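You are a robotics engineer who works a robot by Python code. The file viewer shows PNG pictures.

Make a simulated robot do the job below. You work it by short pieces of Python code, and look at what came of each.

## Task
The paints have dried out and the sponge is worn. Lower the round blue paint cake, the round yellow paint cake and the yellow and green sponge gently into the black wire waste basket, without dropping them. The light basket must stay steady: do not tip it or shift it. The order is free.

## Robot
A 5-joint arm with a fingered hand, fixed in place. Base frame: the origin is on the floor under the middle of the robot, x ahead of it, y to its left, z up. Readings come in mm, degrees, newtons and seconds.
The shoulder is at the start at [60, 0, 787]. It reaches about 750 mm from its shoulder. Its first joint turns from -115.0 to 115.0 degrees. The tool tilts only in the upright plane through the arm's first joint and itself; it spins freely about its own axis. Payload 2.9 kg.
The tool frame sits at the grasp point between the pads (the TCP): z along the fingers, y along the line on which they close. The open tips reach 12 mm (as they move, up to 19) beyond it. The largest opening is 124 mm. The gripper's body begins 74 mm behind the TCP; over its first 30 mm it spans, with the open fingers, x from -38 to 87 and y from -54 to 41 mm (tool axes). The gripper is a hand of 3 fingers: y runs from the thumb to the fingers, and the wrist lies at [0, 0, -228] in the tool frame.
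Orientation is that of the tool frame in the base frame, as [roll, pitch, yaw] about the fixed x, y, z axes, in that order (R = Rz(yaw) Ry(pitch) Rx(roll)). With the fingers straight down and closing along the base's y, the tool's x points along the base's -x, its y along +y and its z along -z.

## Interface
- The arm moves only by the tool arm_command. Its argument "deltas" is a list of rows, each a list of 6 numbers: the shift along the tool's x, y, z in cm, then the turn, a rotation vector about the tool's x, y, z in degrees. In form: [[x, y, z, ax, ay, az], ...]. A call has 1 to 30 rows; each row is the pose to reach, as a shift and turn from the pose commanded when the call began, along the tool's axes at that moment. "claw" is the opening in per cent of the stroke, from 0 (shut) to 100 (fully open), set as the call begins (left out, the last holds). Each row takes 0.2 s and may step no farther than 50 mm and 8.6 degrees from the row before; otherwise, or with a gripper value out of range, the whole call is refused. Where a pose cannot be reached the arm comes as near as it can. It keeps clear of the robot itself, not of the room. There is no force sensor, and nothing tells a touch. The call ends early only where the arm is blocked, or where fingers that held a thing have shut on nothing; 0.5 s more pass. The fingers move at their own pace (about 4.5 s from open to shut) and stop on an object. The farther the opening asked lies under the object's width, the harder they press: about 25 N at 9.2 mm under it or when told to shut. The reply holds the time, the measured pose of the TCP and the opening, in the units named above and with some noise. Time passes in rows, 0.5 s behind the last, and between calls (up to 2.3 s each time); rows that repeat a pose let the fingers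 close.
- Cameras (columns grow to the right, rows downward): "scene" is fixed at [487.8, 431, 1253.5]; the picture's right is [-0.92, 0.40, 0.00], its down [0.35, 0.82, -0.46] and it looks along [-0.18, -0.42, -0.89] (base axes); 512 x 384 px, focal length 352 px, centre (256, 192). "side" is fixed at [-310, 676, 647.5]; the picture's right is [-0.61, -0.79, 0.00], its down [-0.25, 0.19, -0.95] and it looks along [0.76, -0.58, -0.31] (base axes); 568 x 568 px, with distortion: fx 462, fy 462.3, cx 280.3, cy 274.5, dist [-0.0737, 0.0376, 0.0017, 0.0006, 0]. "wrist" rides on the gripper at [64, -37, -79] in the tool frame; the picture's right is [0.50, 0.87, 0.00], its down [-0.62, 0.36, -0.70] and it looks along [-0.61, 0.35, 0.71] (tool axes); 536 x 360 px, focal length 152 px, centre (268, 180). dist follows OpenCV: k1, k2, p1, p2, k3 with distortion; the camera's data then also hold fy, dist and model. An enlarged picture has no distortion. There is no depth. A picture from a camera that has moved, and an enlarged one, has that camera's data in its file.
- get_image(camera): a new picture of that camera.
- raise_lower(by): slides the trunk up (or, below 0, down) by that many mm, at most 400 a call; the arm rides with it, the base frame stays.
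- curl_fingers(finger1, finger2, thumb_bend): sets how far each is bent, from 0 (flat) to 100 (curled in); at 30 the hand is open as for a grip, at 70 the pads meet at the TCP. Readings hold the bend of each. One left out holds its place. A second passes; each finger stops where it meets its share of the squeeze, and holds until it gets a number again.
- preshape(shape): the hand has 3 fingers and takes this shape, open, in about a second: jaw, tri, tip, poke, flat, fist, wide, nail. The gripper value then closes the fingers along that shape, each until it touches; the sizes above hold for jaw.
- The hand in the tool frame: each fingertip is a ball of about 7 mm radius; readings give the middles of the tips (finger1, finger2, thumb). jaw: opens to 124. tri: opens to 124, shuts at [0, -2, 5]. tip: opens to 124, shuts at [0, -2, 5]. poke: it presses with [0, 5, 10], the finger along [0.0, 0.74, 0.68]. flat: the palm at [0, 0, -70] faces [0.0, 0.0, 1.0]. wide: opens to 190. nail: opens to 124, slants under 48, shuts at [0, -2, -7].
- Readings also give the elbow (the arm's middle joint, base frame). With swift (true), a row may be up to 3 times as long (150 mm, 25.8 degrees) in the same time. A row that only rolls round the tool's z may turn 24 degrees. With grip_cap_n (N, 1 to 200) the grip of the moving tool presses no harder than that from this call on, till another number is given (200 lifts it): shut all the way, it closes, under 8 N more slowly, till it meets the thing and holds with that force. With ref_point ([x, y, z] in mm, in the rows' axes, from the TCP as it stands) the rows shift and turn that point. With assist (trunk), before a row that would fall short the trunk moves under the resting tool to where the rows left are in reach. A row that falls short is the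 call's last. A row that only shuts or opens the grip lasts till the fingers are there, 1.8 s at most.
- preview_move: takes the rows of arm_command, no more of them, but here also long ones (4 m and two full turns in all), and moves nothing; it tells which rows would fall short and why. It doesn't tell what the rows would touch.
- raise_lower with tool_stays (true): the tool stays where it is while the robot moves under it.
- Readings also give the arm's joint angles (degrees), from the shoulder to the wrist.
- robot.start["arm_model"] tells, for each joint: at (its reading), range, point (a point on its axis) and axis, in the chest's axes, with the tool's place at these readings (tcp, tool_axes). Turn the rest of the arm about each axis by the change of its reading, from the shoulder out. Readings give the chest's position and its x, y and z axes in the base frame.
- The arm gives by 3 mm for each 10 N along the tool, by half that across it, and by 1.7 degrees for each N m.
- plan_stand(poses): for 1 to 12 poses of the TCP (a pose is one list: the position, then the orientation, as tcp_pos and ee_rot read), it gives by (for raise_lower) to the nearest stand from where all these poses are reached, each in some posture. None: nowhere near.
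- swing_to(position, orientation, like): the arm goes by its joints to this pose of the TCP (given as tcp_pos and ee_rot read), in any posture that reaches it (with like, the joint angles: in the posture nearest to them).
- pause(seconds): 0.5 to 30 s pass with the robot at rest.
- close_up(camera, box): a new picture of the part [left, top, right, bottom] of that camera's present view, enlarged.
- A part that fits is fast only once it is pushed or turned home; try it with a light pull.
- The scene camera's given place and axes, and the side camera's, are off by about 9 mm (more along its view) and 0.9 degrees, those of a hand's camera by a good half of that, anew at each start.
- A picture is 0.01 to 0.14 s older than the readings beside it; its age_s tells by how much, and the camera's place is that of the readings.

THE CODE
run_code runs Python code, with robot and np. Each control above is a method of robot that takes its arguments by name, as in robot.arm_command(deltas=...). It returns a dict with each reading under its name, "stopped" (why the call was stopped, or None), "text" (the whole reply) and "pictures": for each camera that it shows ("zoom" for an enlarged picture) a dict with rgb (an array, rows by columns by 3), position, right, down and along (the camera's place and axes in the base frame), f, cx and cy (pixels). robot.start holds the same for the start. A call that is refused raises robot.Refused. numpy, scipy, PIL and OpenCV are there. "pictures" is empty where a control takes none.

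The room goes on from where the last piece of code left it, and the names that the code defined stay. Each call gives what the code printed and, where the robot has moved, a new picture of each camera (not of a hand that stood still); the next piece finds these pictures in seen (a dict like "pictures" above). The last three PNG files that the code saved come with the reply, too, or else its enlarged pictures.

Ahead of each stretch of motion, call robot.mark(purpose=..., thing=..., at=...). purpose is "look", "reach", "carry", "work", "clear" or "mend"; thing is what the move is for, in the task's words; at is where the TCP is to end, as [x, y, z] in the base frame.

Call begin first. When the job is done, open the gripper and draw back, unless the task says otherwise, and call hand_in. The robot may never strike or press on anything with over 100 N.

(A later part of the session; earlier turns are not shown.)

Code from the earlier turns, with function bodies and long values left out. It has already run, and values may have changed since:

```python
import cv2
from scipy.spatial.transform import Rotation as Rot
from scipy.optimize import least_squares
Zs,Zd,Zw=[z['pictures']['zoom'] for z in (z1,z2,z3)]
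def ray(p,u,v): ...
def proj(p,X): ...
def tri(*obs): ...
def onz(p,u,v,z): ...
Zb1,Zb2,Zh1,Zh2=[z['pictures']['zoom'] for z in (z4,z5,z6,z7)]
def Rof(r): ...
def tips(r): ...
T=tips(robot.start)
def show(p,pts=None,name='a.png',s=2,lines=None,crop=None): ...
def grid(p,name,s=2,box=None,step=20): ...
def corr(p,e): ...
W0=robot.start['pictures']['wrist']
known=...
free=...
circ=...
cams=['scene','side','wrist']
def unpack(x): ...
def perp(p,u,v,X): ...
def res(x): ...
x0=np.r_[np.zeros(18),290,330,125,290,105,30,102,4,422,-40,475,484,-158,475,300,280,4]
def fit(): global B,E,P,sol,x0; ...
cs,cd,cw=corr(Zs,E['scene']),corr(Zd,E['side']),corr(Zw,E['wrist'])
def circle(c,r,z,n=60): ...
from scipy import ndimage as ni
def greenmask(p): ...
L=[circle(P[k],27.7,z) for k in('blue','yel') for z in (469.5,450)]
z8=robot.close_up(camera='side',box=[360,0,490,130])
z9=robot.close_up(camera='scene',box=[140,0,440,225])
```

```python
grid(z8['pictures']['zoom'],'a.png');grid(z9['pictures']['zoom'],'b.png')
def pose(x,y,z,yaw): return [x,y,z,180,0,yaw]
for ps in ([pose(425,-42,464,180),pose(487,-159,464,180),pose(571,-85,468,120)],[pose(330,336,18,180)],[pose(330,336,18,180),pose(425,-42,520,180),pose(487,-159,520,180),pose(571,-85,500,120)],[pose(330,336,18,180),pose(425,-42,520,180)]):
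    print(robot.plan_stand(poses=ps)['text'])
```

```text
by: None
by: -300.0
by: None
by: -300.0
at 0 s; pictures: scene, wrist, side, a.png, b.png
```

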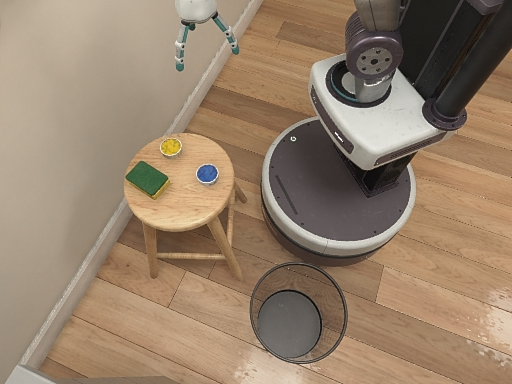

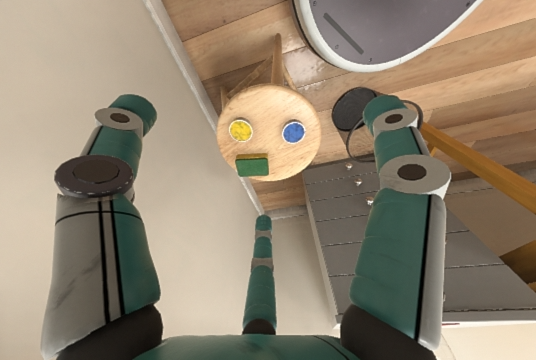

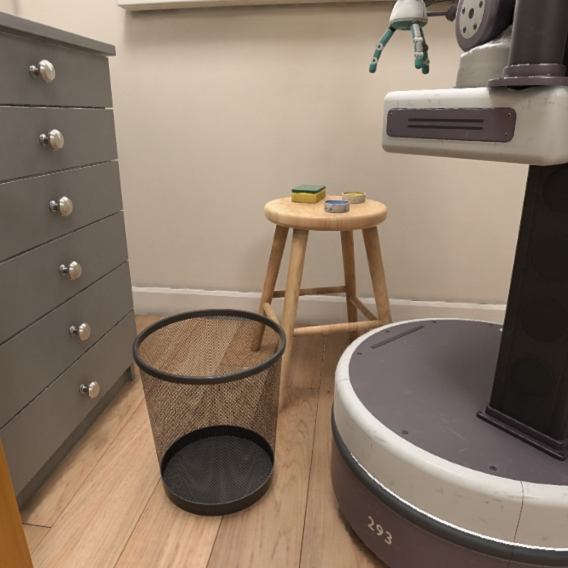

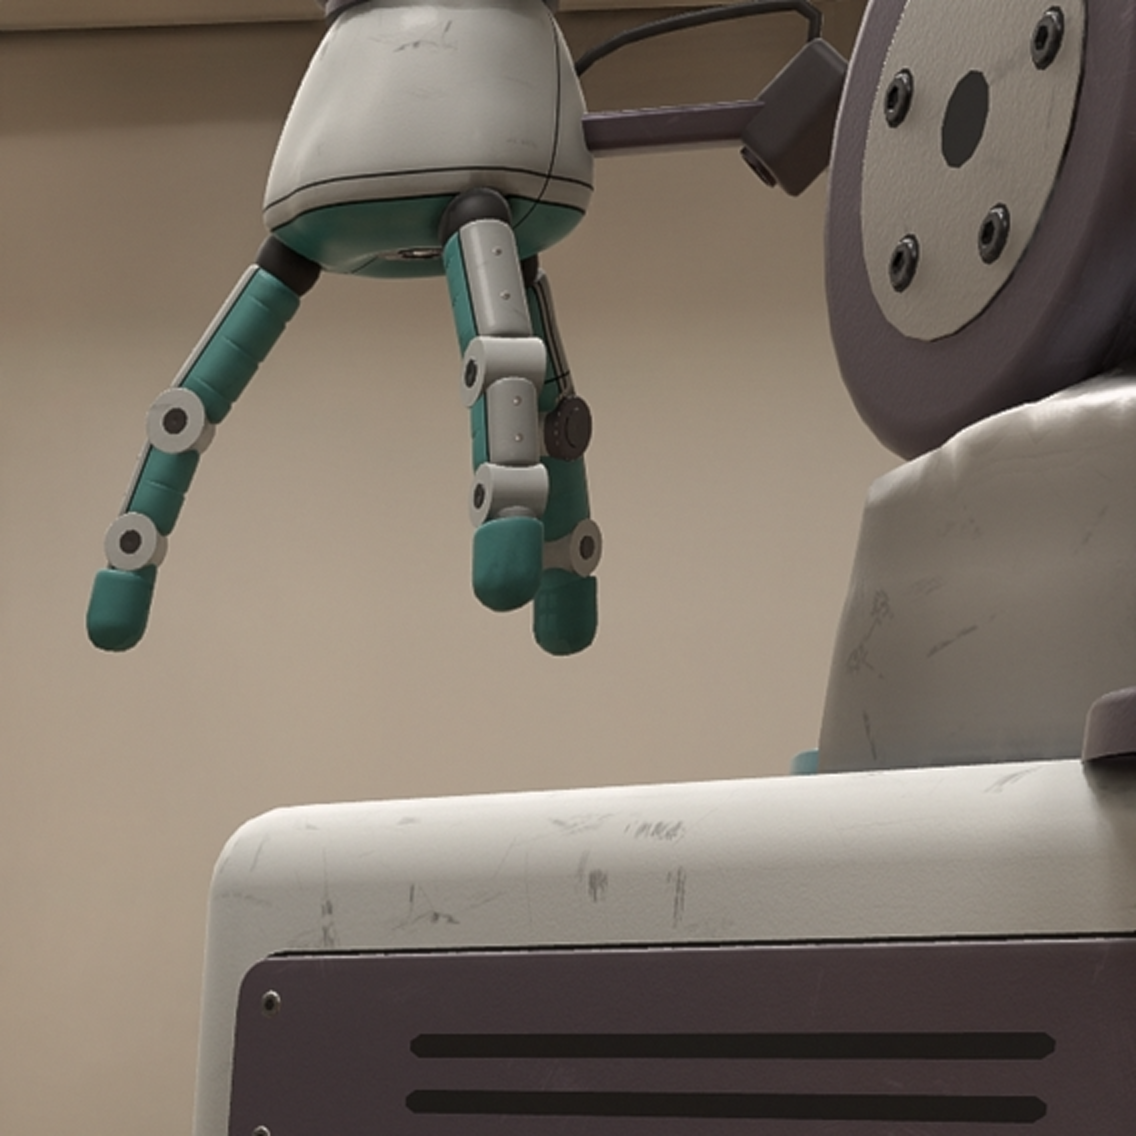

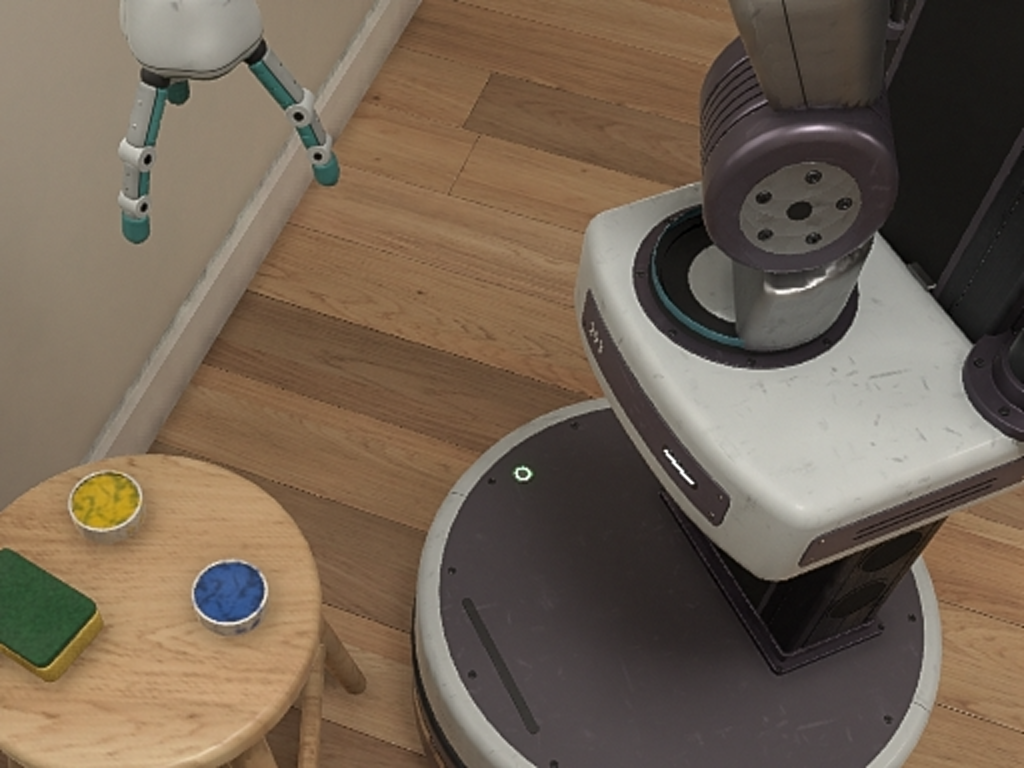

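```python
from scipy.interpolate import CubicSpline, BSpline
S0=corr(robot.start['pictures']['scene'],E['scene']);D0=corr(robot.start['pictures']['side'],E['side'])
print('wall foot',onz(S0,40,367,0),onz(S0,133,213,0),onz(S0,263,0,0))
print('drawers foot',onz(D0,133,380,0),onz(D0,20,510,0))
SH=np.array([60.,0])
def Rpose(q):
    x,y,z,lean,psi=q;az=np.arctan2(y-SH[1],x-SH[0])
    return (Rot.from_rotvec(np.radians(lean)*np.array([np.sin(az),-np.cos(az),0]))*Rot.from_euler('xyz',[180,0,psi],degrees=True)).as_matrix()
rs=[robot.get_image(camera='scene') for i in range(6)]
print(rs[0].keys())
if 'tcp_pos' in rs[0]: print(np.mean([r['tcp_pos'] for r in rs],0),[r['ee_rot'] for r in rs])
cur=np.array([356.5,-160.,752.6,0,180.])
def path(ctrl,vmax=200,acc=350,vend=None,start=None):
    """smooth B-spline by control poses (x,y,z,lean,yaw); speeds in mm/s; vend=(distance, speed) slows the end"""
    C=np.array([cur if start is None else start]+[np.array(c,float) for c in ctrl]);k=min(2,len(C)-1)
    kn=np.r_[[0]*k,np.linspace(0,1,len(C)-k+1),[1]*k]
    Q=BSpline(kn,C,k)(np.linspace(0,1,2000));d=np.diff(Q,axis=0)
    ds=np.maximum(np.linalg.norm(d[:,:3],axis=1),np.hypot(d[:,3],d[:,4])*vmax/40.)+1e-9
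    s=np.r_[0,np.cumsum(ds)];sm=(s[1:]+s[:-1])/2
    v=np.minimum(vmax,np.minimum(np.sqrt(2*acc*sm),np.sqrt(2*acc*(s[-1]-sm))))
    if vend: v=np.minimum(v,np.sqrt(vend[1]**2+2*acc*np.maximum(0,s[-1]-sm-vend[0])))
    t=np.r_[0,np.cumsum(ds/v)];n=int(np.ceil(t[-1]/.2))
    tt=np.linspace(0,t[-1],n+1)[1:]
    return np.stack([np.interp(tt,t,Q[:,i]) for i in range(5)],1)
def rows(Q):
    R0=Rpose(cur)
    return [list(map(float,np.r_[R0.T@(q[:3]-cur[:3])/10,np.degrees(Rot.from_matrix(R0.T@Rpose(q)).as_rotvec())])) for q in Q]
def go(Q,**kw):
    global cur,last
    last=robot.arm_command(deltas=rows(Q),**kw);cur=np.array(Q[-1],float)
    print('aim',cur,Rot.from_matrix(Rpose(cur)).as_euler('xyz',degrees=True),'stopped',last['stopped']);print(last['text']);return last
SP=np.array([571.4,-85.1]);u=np.array([np.cos(np.radians(123.3)),np.sin(np.radians(123.3))])
g=SP+9.5*u;print(g)
Q=path([[g[0]-8,g[1]-2,610,4,153.3],[g[0]-2,g[1],525,4,153.3]]);print(Q)
print(robot.preview_move(deltas=rows(np.vstack([Q,[g[0],g[1],474,4,153.3]])))['text'])
```

```text
wall foot [1118.   139.3    0. ] [ 711.5 -270.2    0. ] [ -279.7 -1258.4     0. ]
drawers foot [754.7 348.9   0. ] [454.9 666.1   0. ]
dict_keys(['stopped', 'text', 'taken', 'pictures'])
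[566.2 -77.2]
[[ 362.5 -157.6  748.3    0.1  179.2]
 [ 379.1 -150.9  736.3    0.4  177. ]
 [ 405.9 -140.2  716.3    1.   173.5]
 [ 435.7 -128.3  692.7    1.6  169.6]
 [ 464.6 -116.7  668.     2.1  165.8]
 [ 492.5 -105.6  641.9    2.7  162.1]
 [ 518.6  -95.2  613.8    3.2  158.8]
 [ 541.8  -85.9  583.     3.6  155.8]
 [ 557.7  -79.7  552.6    3.9  153.9]
 [ 563.3  -77.5  532.3    4.   153.3]
 [ 564.2  -77.2  525.     4.   153.3]]
every row is in reach
fingertips at the last pose, as now bent (base frame): [[529.0, -20.0, 466.0], [634.0, -73.0, 473.0], [536.0, -139.0, 467.0]]
at 0 s; pictures: scene, wrist, side
```

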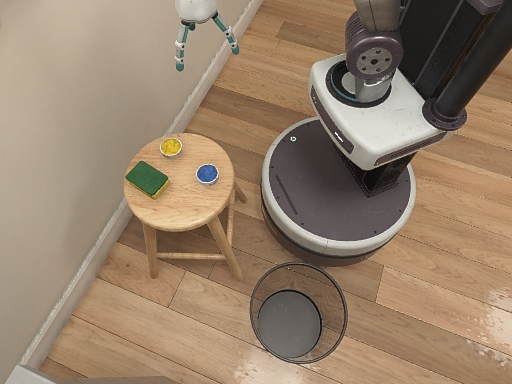

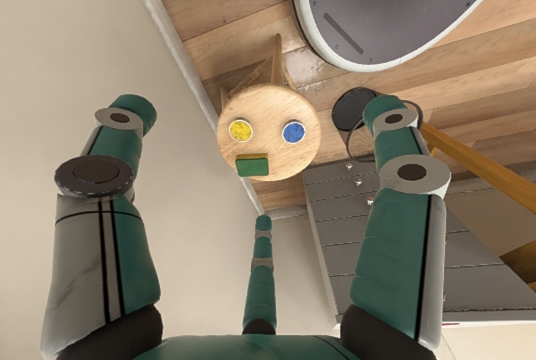

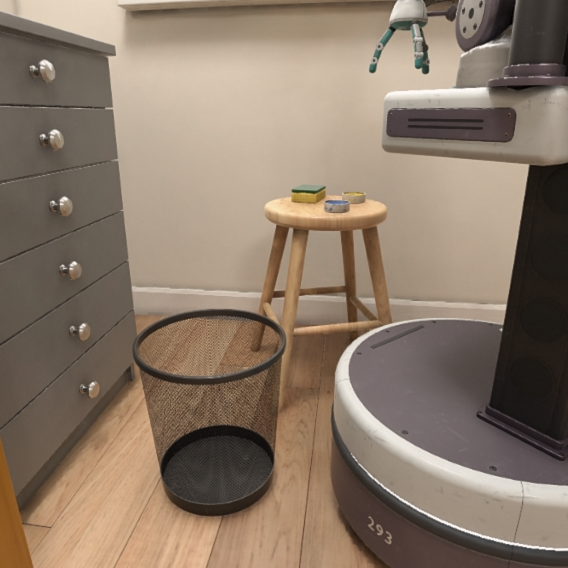

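```python
robot.mark(purpose='reach',thing='yellow and green sponge',at=[float(g[0]),float(g[1]),474.5])
r=go(Q,claw=86)
a=robot.close_up(camera='scene',box=[85,110,215,208])['pictures']['zoom']
b=robot.close_up(camera='side',box=[265,125,365,225])['pictures']['zoom']
c=robot.close_up(camera='side',box=[250,0,450,200])['pictures']['zoom']
T1=tips(r);print(T1);A1,B1,C1=a,b,c;W1=None
show(corr(a,E['scene']),T1,'a.png');show(corr(b,E['side']),T1,'b.png')
wr=np.array(r['tcp_pos'])-228*Rof(r)[:,2]
show(corr(c,E['side']),np.array([wr,r['elbow']]),'c.png')
```

```text
aim [564.2 -77.2 525.    4.  153.3] [178.8   3.8 153.3] stopped None
t: 3.3
tcp_pos: [563.4, -75.3, 523.7]
ee_rot: [178.9, 3.7, 153.1]
finger_gap: 105.9
shape: jaw
bend: [36.0, 36.0, 36.0]
fingertips: [[52.2, 30.3, 4.8], [-52.7, 30.5, 4.8], [0.0, -60.6, 4.7]]
joint angles: [8.7, 70.6, 0.0, 53.8, 0.0, 51.7, -71.9]
elbow: [347.6, -42.6, 851.7]
joints allow a turn about the tool's z of: [240.0, -100.0]
trunk travel left (down, up): [-328.0, 662.0]
chest position: [0.9, 0.4, 786.6]
chest axes: [[1.0, 0.0, -0.0013], [0.0, 1.0, -0.0008], [0.0013, 0.0008, 1.0]]
[[ 530.9  -24.8  516.1]
 [ 624.4  -71.9  522.9]
 [ 536.4 -129.4  517.8]]
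at 3 s; pictures: scene, wrist, side, a.png, b.png, c.png
```

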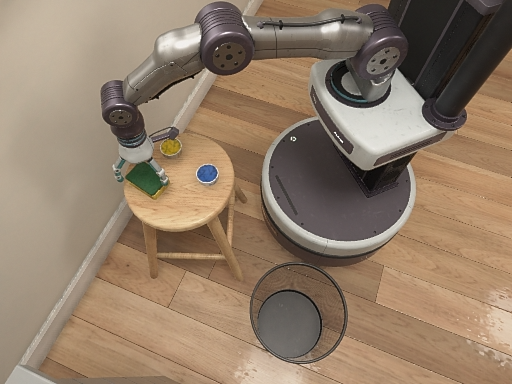

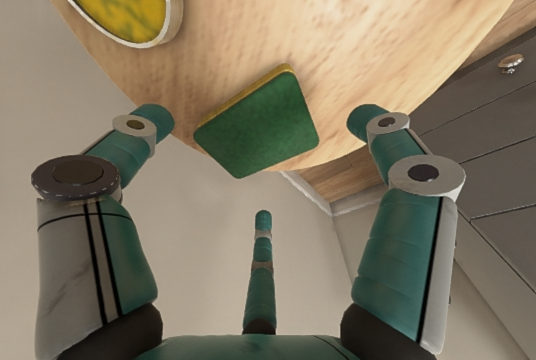

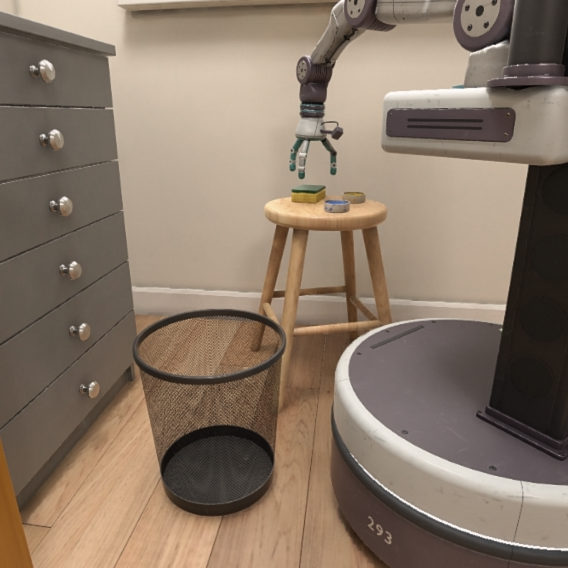

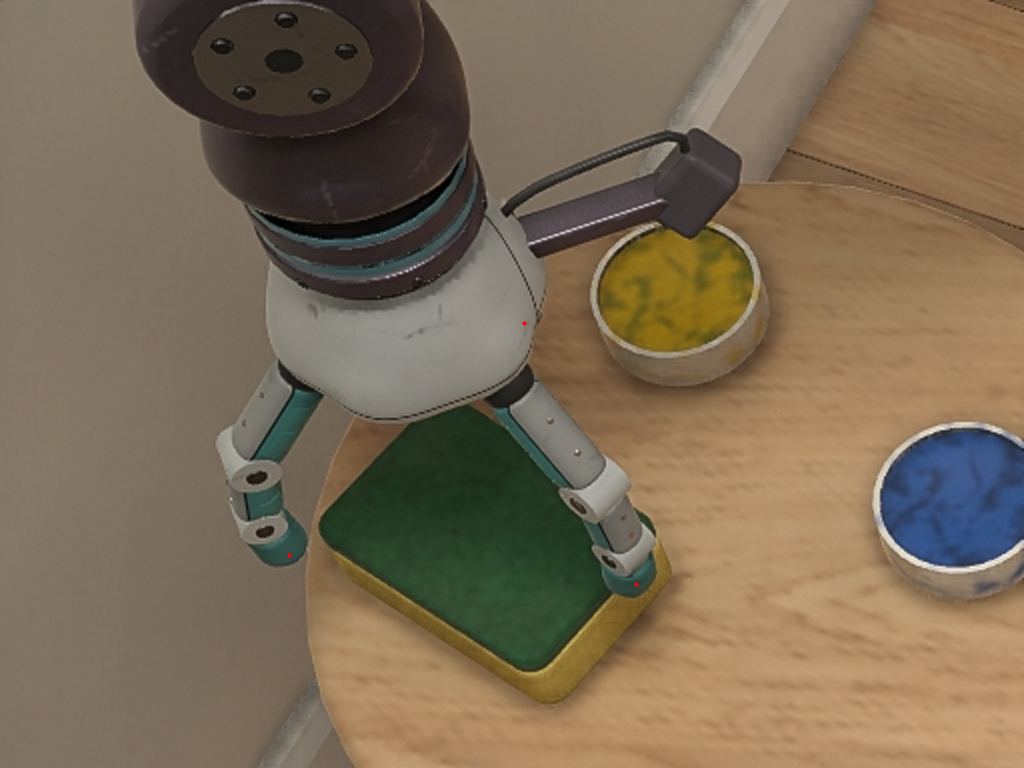

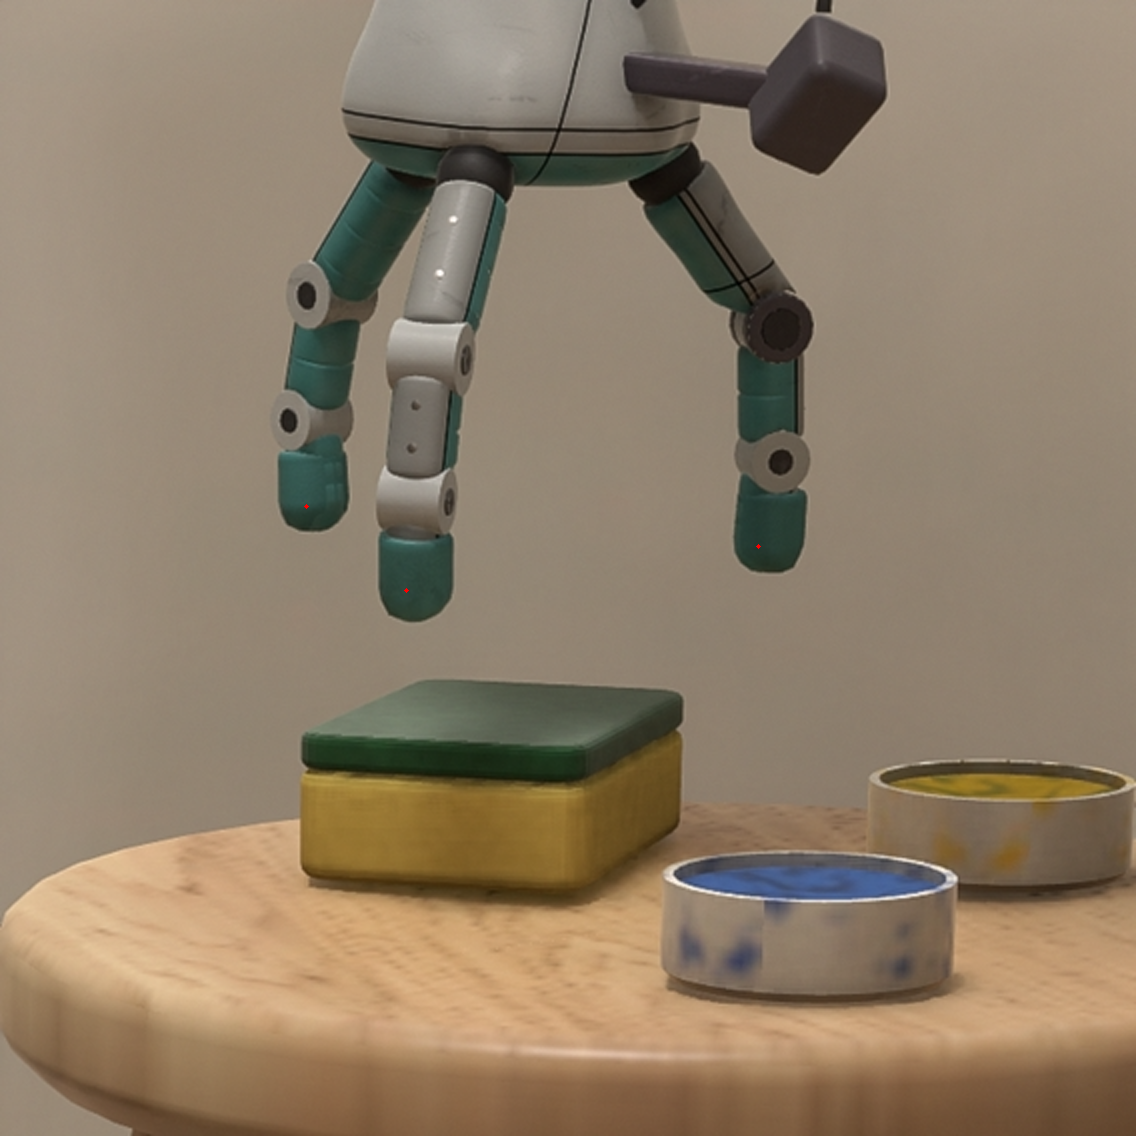

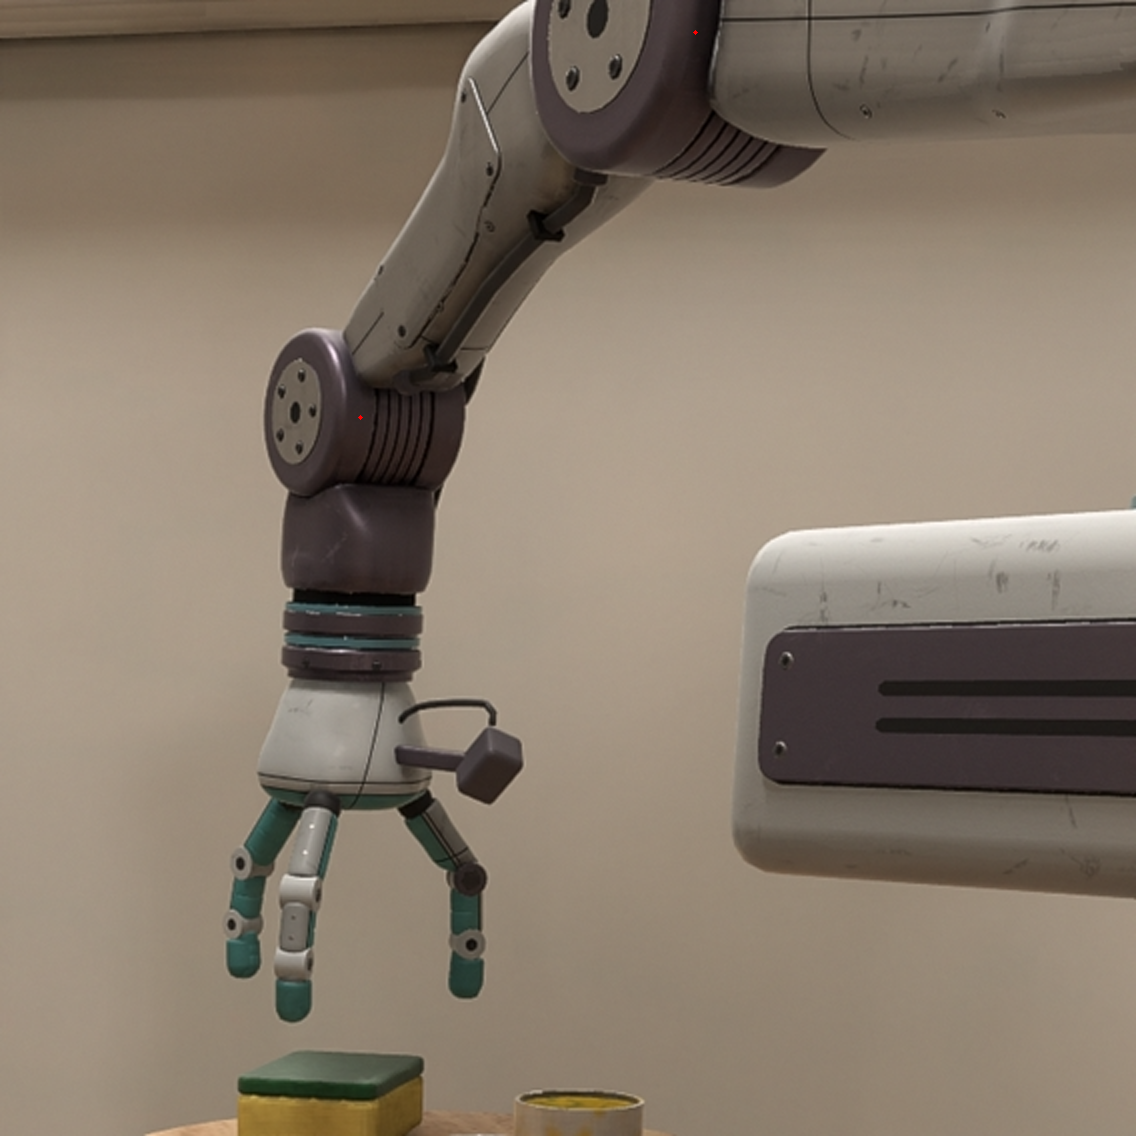

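```python
w=corr(seen['wrist'],E['wrist'])
def rect(c,ang,l,wd,z):
    u=np.array([np.cos(np.radians(ang)),np.sin(np.radians(ang))]);v=np.array([-u[1],u[0]])
    return np.array([np.r_[c+a*u*l/2+b*v*wd/2,z] for a,b in[(1,1),(1,-1),(-1,-1),(-1,1),(1,1)]])
show(w,name='a.png',lines=[rect(SP,123.3,95,64,481),rect(SP,123.3,95,64,450),circle(P['yel'],29,469.5)])
print(seen['wrist']['position'])
```

```text
[484.  -79.2 598.6]
at 3 s; pictures: a.png
```

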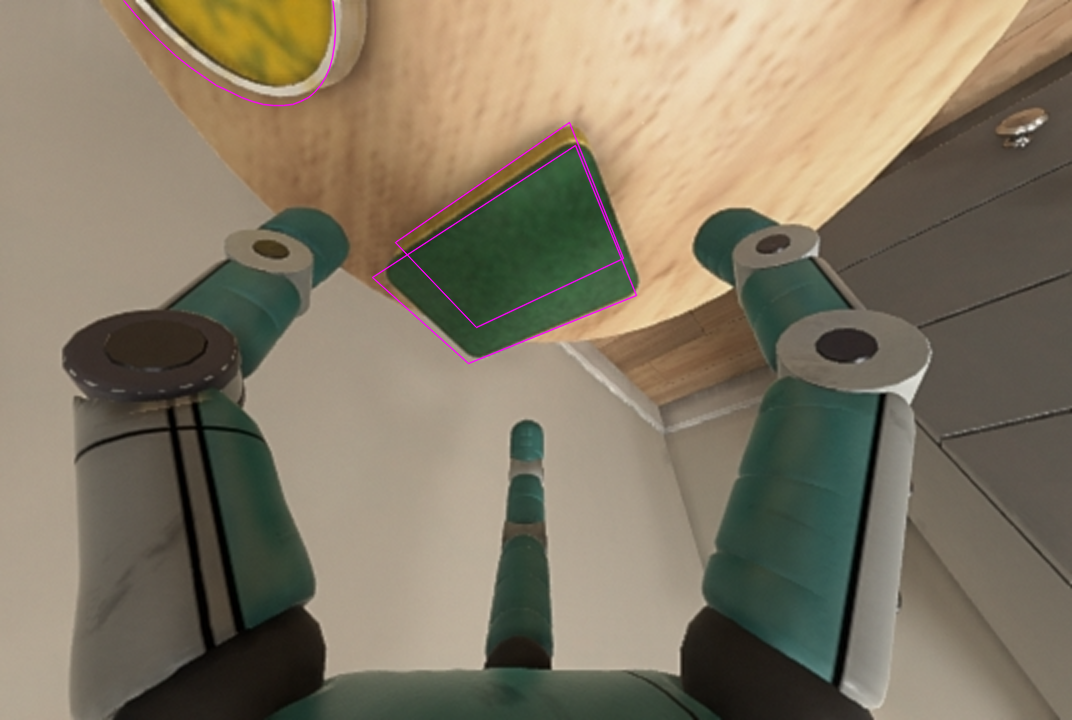

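```python
r=go(path([[g[0],g[1],469.5,4,153.3]],vmax=100,acc=250))
r=go(np.array([cur]),claw=50,grip_cap_n=12)
b=robot.close_up(camera='side',box=[265,135,365,235])['pictures']['zoom']
a=robot.close_up(camera='scene',box=[95,120,215,210])['pictures']['zoom']
```

```text
aim [566.2 -77.2 469.5   4.  153.3] [178.8   3.8 153.3] stopped None
t: 4.8
tcp_pos: [565.0, -75.9, 470.2]
ee_rot: [178.9, 3.6, 153.2]
finger_gap: 105.9
shape: jaw
bend: [36.0, 36.0, 36.0]
fingertips: [[52.2, 30.3, 4.8], [-52.7, 30.5, 4.8], [0.0, -60.6, 4.7]]
joint angles: [8.7, 79.4, 0.0, 47.8, 0.0, 49.0, -71.9]
elbow: [348.9, -44.1, 807.7]
joints allow a turn about the tool's z of: [240.0, -100.0]
trunk travel left (down, up): [-328.0, 662.0]
chest position: [0.9, 0.4, 786.6]
chest axes: [[1.0, 0.0, -0.0013], [0.0, 1.0, -0.0008], [0.0013, 0.0008, 1.0]]
aim [566.2 -77.2 469.5   4.  153.3] [178.8   3.8 153.3] stopped None
t: 6.5
tcp_pos: [565.4, -75.6, 470.2]
ee_rot: [178.9, 3.6, 153.2]
finger_gap: 51.8
shape: jaw
bend: [57.0, 56.0, 51.0]
fingertips: [[24.7, 14.4, 3.7], [-24.1, 13.8, 4.2], [0.4, -35.1, 3.5]]
joint angles: [8.7, 79.4, 0.0, 47.6, 0.0, 49.1, -71.9]
elbow: [350.5, -43.9, 804.8]
joints allow a turn about the tool's z of: [240.0, -100.0]
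trunk travel left (down, up): [-328.0, 662.0]
chest position: [0.9, 0.4, 786.6]
chest axes: [[1.0, 0.0, -0.0013], [0.0, 1.0, -0.0008], [0.0013, 0.0008, 1.0]]
at 7 s; pictures: scene, wrist, side, 031_zoom.png, 032_zoom.png
```

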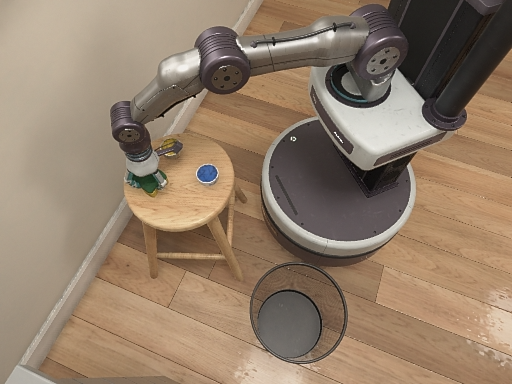

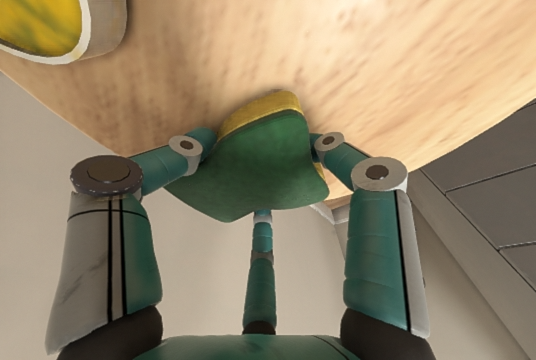

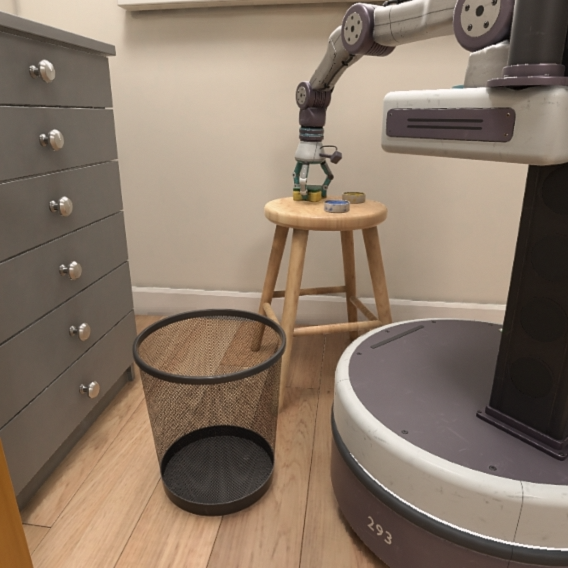

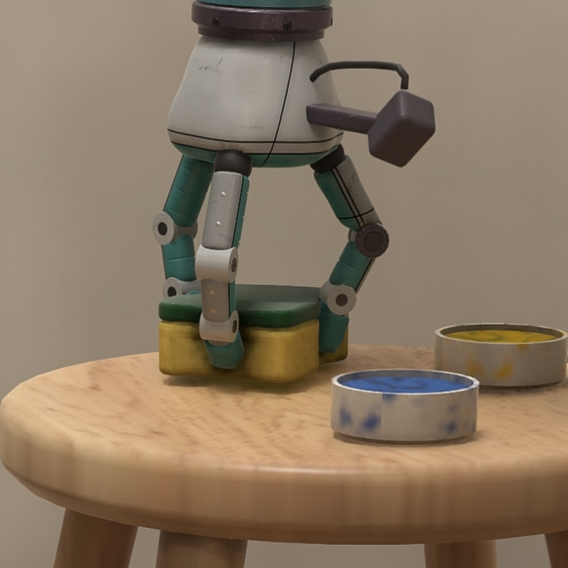

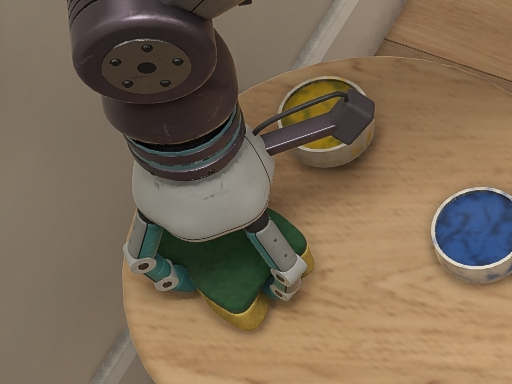

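```python
from scipy.optimize import minimize
BC=B[:2].copy();azB=np.degrees(np.arctan2(BC[1],BC[0]-60))
def rin(z): return 103.5+(121-103.5)*z/281.
def e(a): return np.array([np.cos(np.radians(a)),np.sin(np.radians(a))])
def hand(c,psi,rho,z0,lean=0):
    L=[];rk=53+(rho-33)*10/27.;rad=(c-SH)/np.linalg.norm(c-SH);t=np.array([-rad[1],rad[0]]);k=-rad*np.sin(np.radians(lean))
    for a in (psi-30,psi-150,psi+90):
        L+=[(c+rho*e(a),8,z0-5,1),(c+(rho+(60-rho)*.3+1)*e(a)+k*15,9,z0+12,2),(c+rk*e(a)+k*40,9.5,z0+38,0)]
    L+=[(c+87*e(psi+30)+k*90,16,z0+85,0)]
    for s in(1,-1):
        for q in(1,-1): L+=[(c+k*228+s*30*t+q*28*rad,10,z0+228,0)]
    L+=[(c+k*228-rad*22,38,281,0)]
    return L
def dsp(p,c,ang):
    d=np.abs([(p-c)@e(ang),(p-c)@e(ang+90)])-[40.5,25];return np.linalg.norm(np.maximum(d,0))+min(max(d),0)-7
def cl(x):
    s,ps,a,pa,b,pb=BC+x[0:2],x[2],BC+x[3:5],x[5],BC+x[6:8],x[8]
    sc=s-9.5*e(ps-30);wall=[];ob=[]
    H=[hand(s,ps,50,24,4),hand(a,pa,42,18.5),hand(b,pb,42,18.5)]
    for h in H: wall+=[rin(z)-np.linalg.norm(p-BC)-r for p,r,z,_ in h]
    for i in(1,-1):
        for j in(1,-1): wall.append(rin(4)-7-np.linalg.norm(sc+i*40.5*e(ps-30)+j*25*e(ps+60)-BC)+3)
    ob+=[dsp(a,sc,ps-30)-29,dsp(b,sc,ps-30)-29,np.linalg.norm(a-b)-58]
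    for h in H[1:]: ob+=[dsp(p,sc,ps-30)-r for p,r,z,k in h if k]
    ob+=[np.linalg.norm(p-a)-29-r for p,r,z,k in H[2] if k==1]
    return np.array(wall),np.array(ob)
rng=np.random.default_rng(0);out=[]
ps0=153.3+8.7+azB
for i in range(60):
    xi=np.r_[rng.normal(0,30,2),ps0,rng.normal(0,30,2),rng.uniform(60,290),rng.normal(0,30,2),rng.uniform(60,290),0]
    o=minimize(lambda x:-x[9],xi,constraints=[dict(type='ineq',fun=lambda x:np.r_[cl(x)[0]-x[9],cl(x)[1]-4])],bounds=[(-70,70)]*2+[(ps0-30,ps0+30)]+([(-70,70)]*2+[(20,300)])*2+[(-50,50)],method='SLSQP',options=dict(maxiter=100))
    if cl(o.x)[1].min()>3.5: out.append(np.r_[o.x[:9],cl(o.x)[0].min()])
out.sort(key=lambda x:-x[9]);print(ps0,azB);print(np.array(out[:20]))
```

```text
213.27442362397613 51.274423623976126
[[ -1.   47.2 183.3 -43.9  -4.  267.7  24.5 -36.9 160.7   7.3]
 [ -1.   47.2 183.3 -43.9  -4.  267.7  24.5 -36.9  40.7   7.3]
 [ -1.   47.2 183.3 -43.9  -4.  267.7  24.5 -36.9 160.7   7.3]
 [ -0.9  47.1 183.3 -43.9  -4.   27.7  24.5 -36.9  40.7   7.3]
 [ -1.   47.2 183.3  24.6 -36.9 160.7 -43.9  -4.   27.7   7.3]
 [ -1.   47.2 183.3  24.6 -36.9 160.7 -43.9  -4.  267.7   7.3]
 [ -1.1  49.3 183.3  33.9 -35.5  45.2 -27.9 -41.3  86.    5.5]
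 [ -1.1  49.3 183.3  33.9 -35.5 165.2 -27.9 -41.3  86.    5.5]
 [ -1.1  49.3 183.3 -27.9 -41.3  86.   33.9 -35.5  45.2   5.5]
 [ -1.1  49.3 183.3  33.9 -35.5 165.2 -27.9 -41.3  86.    5.5]
 [ -5.5  49.  188.6 -39.3 -30.9  68.1  37.4 -32.1  50.7   5.4]
 [ 38.3 -19.3 183.3 -40.3 -22.9  71.9  -5.6  46.  294.6   3.5]
 [ 39.6 -16.6 187.2  -8.7  45.5 298.6 -38.6 -25.6  75.9   3.5]
 [ 42.1   8.6 221.5 -32.9  32.7 212.9 -17.5 -42.9 110.2   3.5]
 [ 38.8 -19.6 183.3 -44.4 -12.5 300.   -2.9  47.7 293.2   3. ]
 [ 38.5  16.6 210.6  -4.3 -46.9 129.6 -32.7  30.7 205.6   2. ]
 [ 41.9  -1.6 185.1 -24.1 -40.4 104.  -16.2  41.8 300.    2. ]
 [ 44.9   1.3 211.7 -54.2  -5.1 275.4 -20.5  46.9 197.4   1.6]
 [ 43.6 -10.9 195.9  -7.   50.7 181.6 -53.6   9.8 259.6   1.6]
 [ 43.2 -12.4 193.9 -53.2  11.7 257.6  -5.2  50.9 299.6   1.6]]
at 7 s; pictures: none, as the robot has not moved
```

```python
def cl2(x):
    w,o=cl(np.r_[x[:6],x[3:6]]);return w,np.r_[o[0],o[3:9]]
out=[]
for i in range(30):
    xi=np.r_[rng.normal(0,30,2),ps0,rng.normal(0,30,2),rng.uniform(100,290),0]
    o=minimize(lambda x:-x[6],xi,constraints=[dict(type='ineq',fun=lambda x:np.r_[cl2(x)[0]-x[6],cl2(x)[1]-5])],bounds=[(-70,70)]*2+[(ps0-20,ps0+20)]+([(-70,70)]*2+[(100,300)])+[(-50,50)],method='SLSQP',options=dict(maxiter=100))
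    if cl2(o.x)[1].min()>4.5: out.append(np.r_[o.x[:6],cl2(o.x)[0].min()])
out.sort(key=lambda x:-x[6]);print(np.array(out[:14]))
out=[]
for i in range(30):
    xi=np.r_[rng.normal(0,30,2),ps0,rng.normal(0,30,2),rng.uniform(60,290),rng.normal(0,30,2),rng.uniform(60,290),0]
    o=minimize(lambda x:-x[9],xi,constraints=[dict(type='ineq',fun=lambda x:np.r_[cl(x)[0]-x[9],cl(x)[1]-np.r_[3,3,3,[0]*12,2,2,2]])],bounds=[(-70,70)]*2+[(ps0-40,ps0+40)]+([(-70,70)]*2+[(20,300)])*2+[(-50,50)],method='SLSQP',options=dict(maxiter=100))
    if o.success: out.append(np.r_[o.x[:9],cl(o.x)[0].min()])
out.sort(key=lambda x:-x[9]);print(np.array(out[:8]))
```

```text
[[-32.9  28.  233.3  28.3 -17.5 100.    8.9]
 [-32.9  28.  233.3  28.3 -17.5 100.    8.9]
 [-32.9  28.  233.3  28.3 -17.5 100.    8.9]
 [ -8.5  44.9 193.3  22.5 -33.2 168.9   8.2]
 [ -8.5  44.9 193.3  22.5 -33.2 168.9   8.2]
 [ -8.5  44.9 193.3  22.5 -33.2 168.9   8.2]
 [ -8.5  44.9 193.3  22.5 -33.2 168.9   8.2]
 [ -8.5  44.9 193.3  22.5 -33.2 168.9   8.2]
 [ -8.5  45.  193.3 -37.1 -15.4 277.7   8.2]
 [ -8.5  45.  193.3 -37.1 -15.4 277.7   8.2]
 [ 37.7 -11.3 193.3 -28.3  19.2 300.    7. ]
 [ 37.7 -11.3 193.3 -28.3  19.2 300.    7. ]
 [ 37.7 -11.3 193.3 -28.3  19.2 300.    7. ]
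 [ 37.7 -11.3 193.3 -28.3  19.2 300.    7. ]]
[[  6.6  44.8 173.3  14.6 -40.2 145.8 -42.6   1.6 261.6   9.1]
 [ 34.8 -22.1 177.6  -3.7  44.9 173.9 -42.2 -15.8  61.3   5.2]
 [ 38.9 -13.7 190.6 -13.7  43.  186.8 -37.6 -24.9  74.3   5.2]
 [ 40.1  -2.7 175.1 -15.4  40.1 300.  -17.5 -40.6 113.9   3.8]
 [ 40.1  -2.6 175.2 -17.2 -40.8 114.5 -15.4  40.2 300.    3.7]
 [ 32.9  22.9 210.   14.8 -41.1  39.2 -37.1  21.  220.    3.6]
 [ 34.5 -25.8 173.3 -45.8  25.4 241.   10.4  49.1 164.    3.4]
 [ 34.5 -25.8 173.3 -45.8  25.4 241.   10.4  49.1 164.    3.4]]
at 7 s; pictures: none, as the robot has not moved
```

```python
def hand(c,psi,rho,z0,lean=0):
    L=[];rk=50+(rho-35)*8.2/25.6;rad=(c-SH)/np.linalg.norm(c-SH);t=np.array([-rad[1],rad[0]]);k=-rad*np.sin(np.radians(lean))
    for a in (psi-30,psi-150,psi+90):
        L+=[(c+rho*e(a),7.5,z0-5,1),(c+(rho+(60-rho)*.25)*e(a)+k*15,8,z0+13,2),(c+rk*e(a)+k*40,10.5,z0+40,0)]
    L+=[(c+87*e(psi+30)+k*90,16,z0+88,0)]
    for s in(1,-1):
        for q in(1,-1): L+=[(c+k*228+s*26*t+q*27*rad,8,z0+228,0)]
    L+=[(c+k*228-rad*18,35,281,0)]
    return L
out=[]
for i in range(60):
    xi=np.r_[rng.normal(0,30,2),ps0,rng.normal(0,30,2),rng.uniform(130,290),rng.normal(0,30,2),rng.uniform(130,290),0]
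    o=minimize(lambda x:-x[9],xi,constraints=[dict(type='ineq',fun=lambda x:np.r_[cl(x)[0]-x[9],cl(x)[1]-np.r_[5,5,5,[3]*15]])],bounds=[(-70,70)]*2+[(ps0-35,ps0+35)]+([(-70,70)]*2+[(100,300)])*2+[(-50,50)],method='SLSQP',options=dict(maxiter=100))
    if o.success: out.append(np.r_[o.x[:9],cl(o.x)[0].min()])
out.sort(key=lambda x:-x[9]);print(np.array(out[:14]));print(cl(out[0]))
# overlay of the hand model on the present pictures
for p,n in((corr(b,E['side']),'a.png'),(corr(a,E['scene']),'b.png')):
    H=hand(cur[:2],153.3,32,cur[2],4)
    show(p,name=n,lines=[circle(c_,r_,z_) for c_,r_,z_,_ in H[:-1]])
```

```text
[[  2.9  46.  178.3 -43.   -3.2 267.9  17.2 -39.7 149.5  11.5]
 [  2.9  46.  178.3 -43.   -3.2 267.9  17.2 -39.7 149.5  11.5]
 [  2.9  46.  178.3 -43.   -3.2 267.9  17.2 -39.7 149.5  11.5]
 [  2.9  46.  178.3 -43.   -3.2 267.9  17.2 -39.7 149.5  11.5]
 [  2.9  46.  178.3 -43.   -3.2 267.9  17.2 -39.7 149.5  11.5]
 [  2.9  46.  178.3  17.3 -39.7 149.5 -43.   -3.1 267.9  11.4]
 [  2.9  46.  178.3  17.3 -39.7 149.5 -43.   -3.1 267.9  11.4]
 [-40.4  19.  248.3 -10.1 -43.  100.   43.8   1.8 100.   10.4]
 [-22.   41.4 211.1 -16.4 -44.9 100.   42.1 -21.4 184.3   9.9]
 [-22.   41.4 211.1  42.1 -21.4 184.3 -16.4 -44.9 100.    9.9]
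 [-22.   41.4 211.1  42.1 -21.4 184.3 -16.4 -44.9 100.    9.9]
 [-24.4  41.9 213.3  30.  -21.1 100.  -42.1 -25.2 300.    8.5]
 [ 37.7  14.5 231.  -15.4 -44.2 113.3 -41.   22.6 228.6   6. ]
 [ 36.1  18.1 236.7 -10.9 -45.5 119.1 -43.   18.4 234.3   6. ]]
(array([ 14.8,  13.6,  11.5,  13.1,  12.6,  11.5,  93. ,  90.4,  85.9,  17.1,  40.1,  60.7,  60.9, 107.1,  61.1,  20.9,  17.5,  11.5,  25.6,  22.4,
        16.7,  92. ,  91.5,  86.1,  14. ,  51.1,  30.4, 103.1,  56.5,  29.9,  92.2,  91.7,  86.3,  25.4,  22.2,  16.5,  20.9,  17.5,  11.5,  14.2,
        93.4,  65.1,  44.1,  31.8,  33.2,  44.8,  15.5,  67.4,  28.2]), array([ 5. ,  5. , 12.4, 68.5, 72.5, 12.5, 13.4,  5.7,  3. ,  5.7,  3. , 32.4, 34.7, 68.3, 72.2,  3. , 72.1, 45.9]))
at 7 s; pictures: a.png, b.png
```

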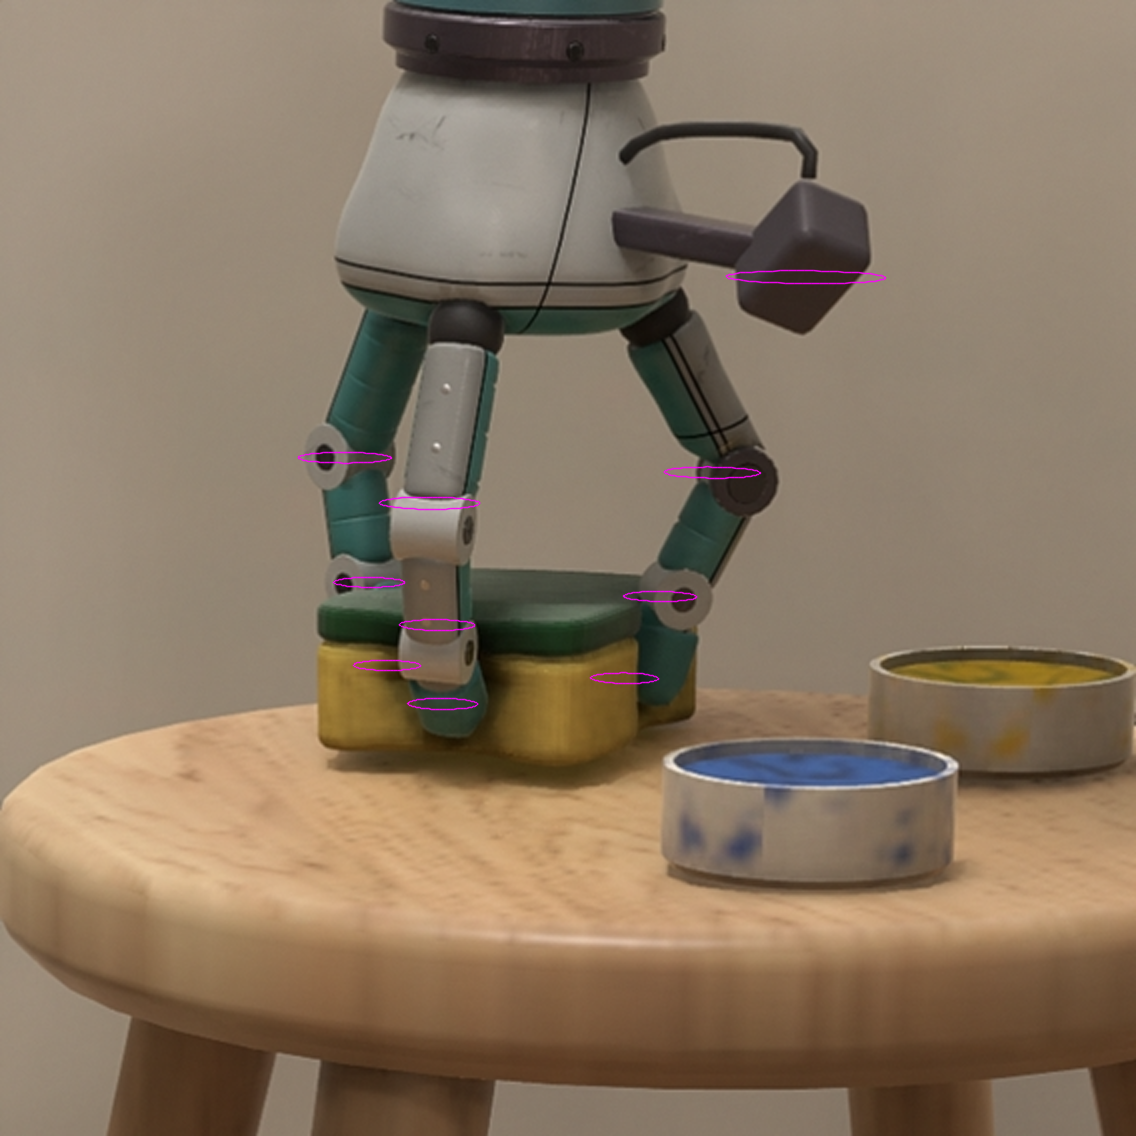

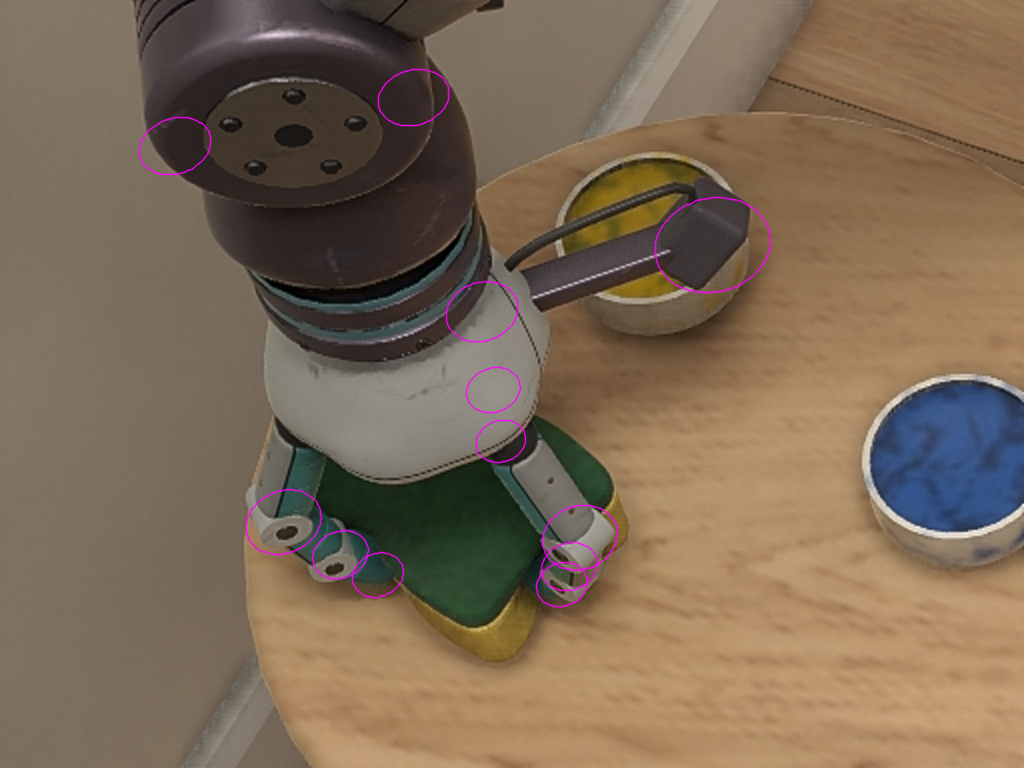

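```python
ps=BC+[2.9,45.5]
robot.mark(purpose='carry',thing='yellow and green sponge',at=[float(ps[0]),float(ps[1]),23.])
Q=path([[563,-75,535,4,153.3],[480,150,545,3.7,165],[ps[0],ps[1],510,3.3,178.3],[ps[0],ps[1],385,3.3,178.3]],vmax=210);print(Q)
pv=robot.preview_move(deltas=rows(Q))['text'];print(pv)
if pv.startswith('every row'):
    r=go(Q)
    a=robot.close_up(camera='scene',box=[215,245,400,384])['pictures']['zoom']
    b=robot.close_up(camera='side',box=[105,200,305,400])['pictures']['zoom']
    c=robot.get_image(camera='wrist')['pictures']['wrist']
    BL=[circle(BC,B[2],B[3]),circle(BC,B[4],B[5])]
    show(corr(a,E['scene']),tips(r),'a.png',lines=BL);show(corr(b,E['side']),tips(r),'b.png',lines=BL);show(corr(c,E['wrist']),None,'c.png',lines=BL)
```

```text
[[565.7 -76.5 477.2   4.  153.3]
 [562.5 -69.8 497.4   4.  153.6]
 [552.7 -45.6 521.    4.  154.9]
 [538.6  -8.6 534.5   3.9 156.8]
 [524.1  30.4 539.6   3.9 158.8]
 [509.1  69.5 541.    3.8 160.8]
 [492.4 108.1 540.9   3.8 162.9]
 [474.4 145.9 539.6   3.7 164.9]
 [455.  183.1 537.2   3.6 167. ]
 [434.5 219.5 533.6   3.6 169. ]
 [412.9 255.2 529.1   3.5 171. ]
 [390.7 290.1 522.3   3.5 173. ]
 [369.6 323.4 508.2   3.4 175. ]
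 [351.3 352.  483.9   3.4 176.6]
 [338.8 371.6 449.3   3.3 177.7]
 [333.6 379.8 414.8   3.3 178.2]
 [332.5 381.5 393.    3.3 178.3]
 [332.4 381.6 385.    3.3 178.3]]
every row is in reach
fingertips at the last pose, as now bent (base frame): [[308.0, 397.0, 380.0], [359.0, 396.0, 381.0], [331.0, 346.0, 378.0]]
aim [332.4 381.6 385.    3.3 178.3] [177.3   1.8 178.3] stopped None
t: 10.7
tcp_pos: [331.2, 382.5, 383.3]
ee_rot: [177.4, 1.9, 178.2]
finger_gap: 58.2
shape: jaw
bend: [53.0, 53.0, 49.0]
fingertips: [[27.9, 16.7, 4.6], [-28.0, 16.4, 6.0], [-0.6, -40.1, 5.8]]
joint angles: [-54.6, 85.4, 0.0, 58.8, 0.0, 32.5, -33.7]
elbow: [231.4, 241.6, 778.4]
joints allow a turn about the tool's z of: [200.0, -130.0]
trunk travel left (down, up): [-328.0, 662.0]
chest position: [-0.1, 1.5, 787.0]
chest axes: [[1.0, 0.0, -0.0004], [0.0, 1.0, -0.0028], [0.0004, 0.0028, 1.0]]
at 11 s; pictures: scene, wrist, side, a.png, b.png, c.png
```

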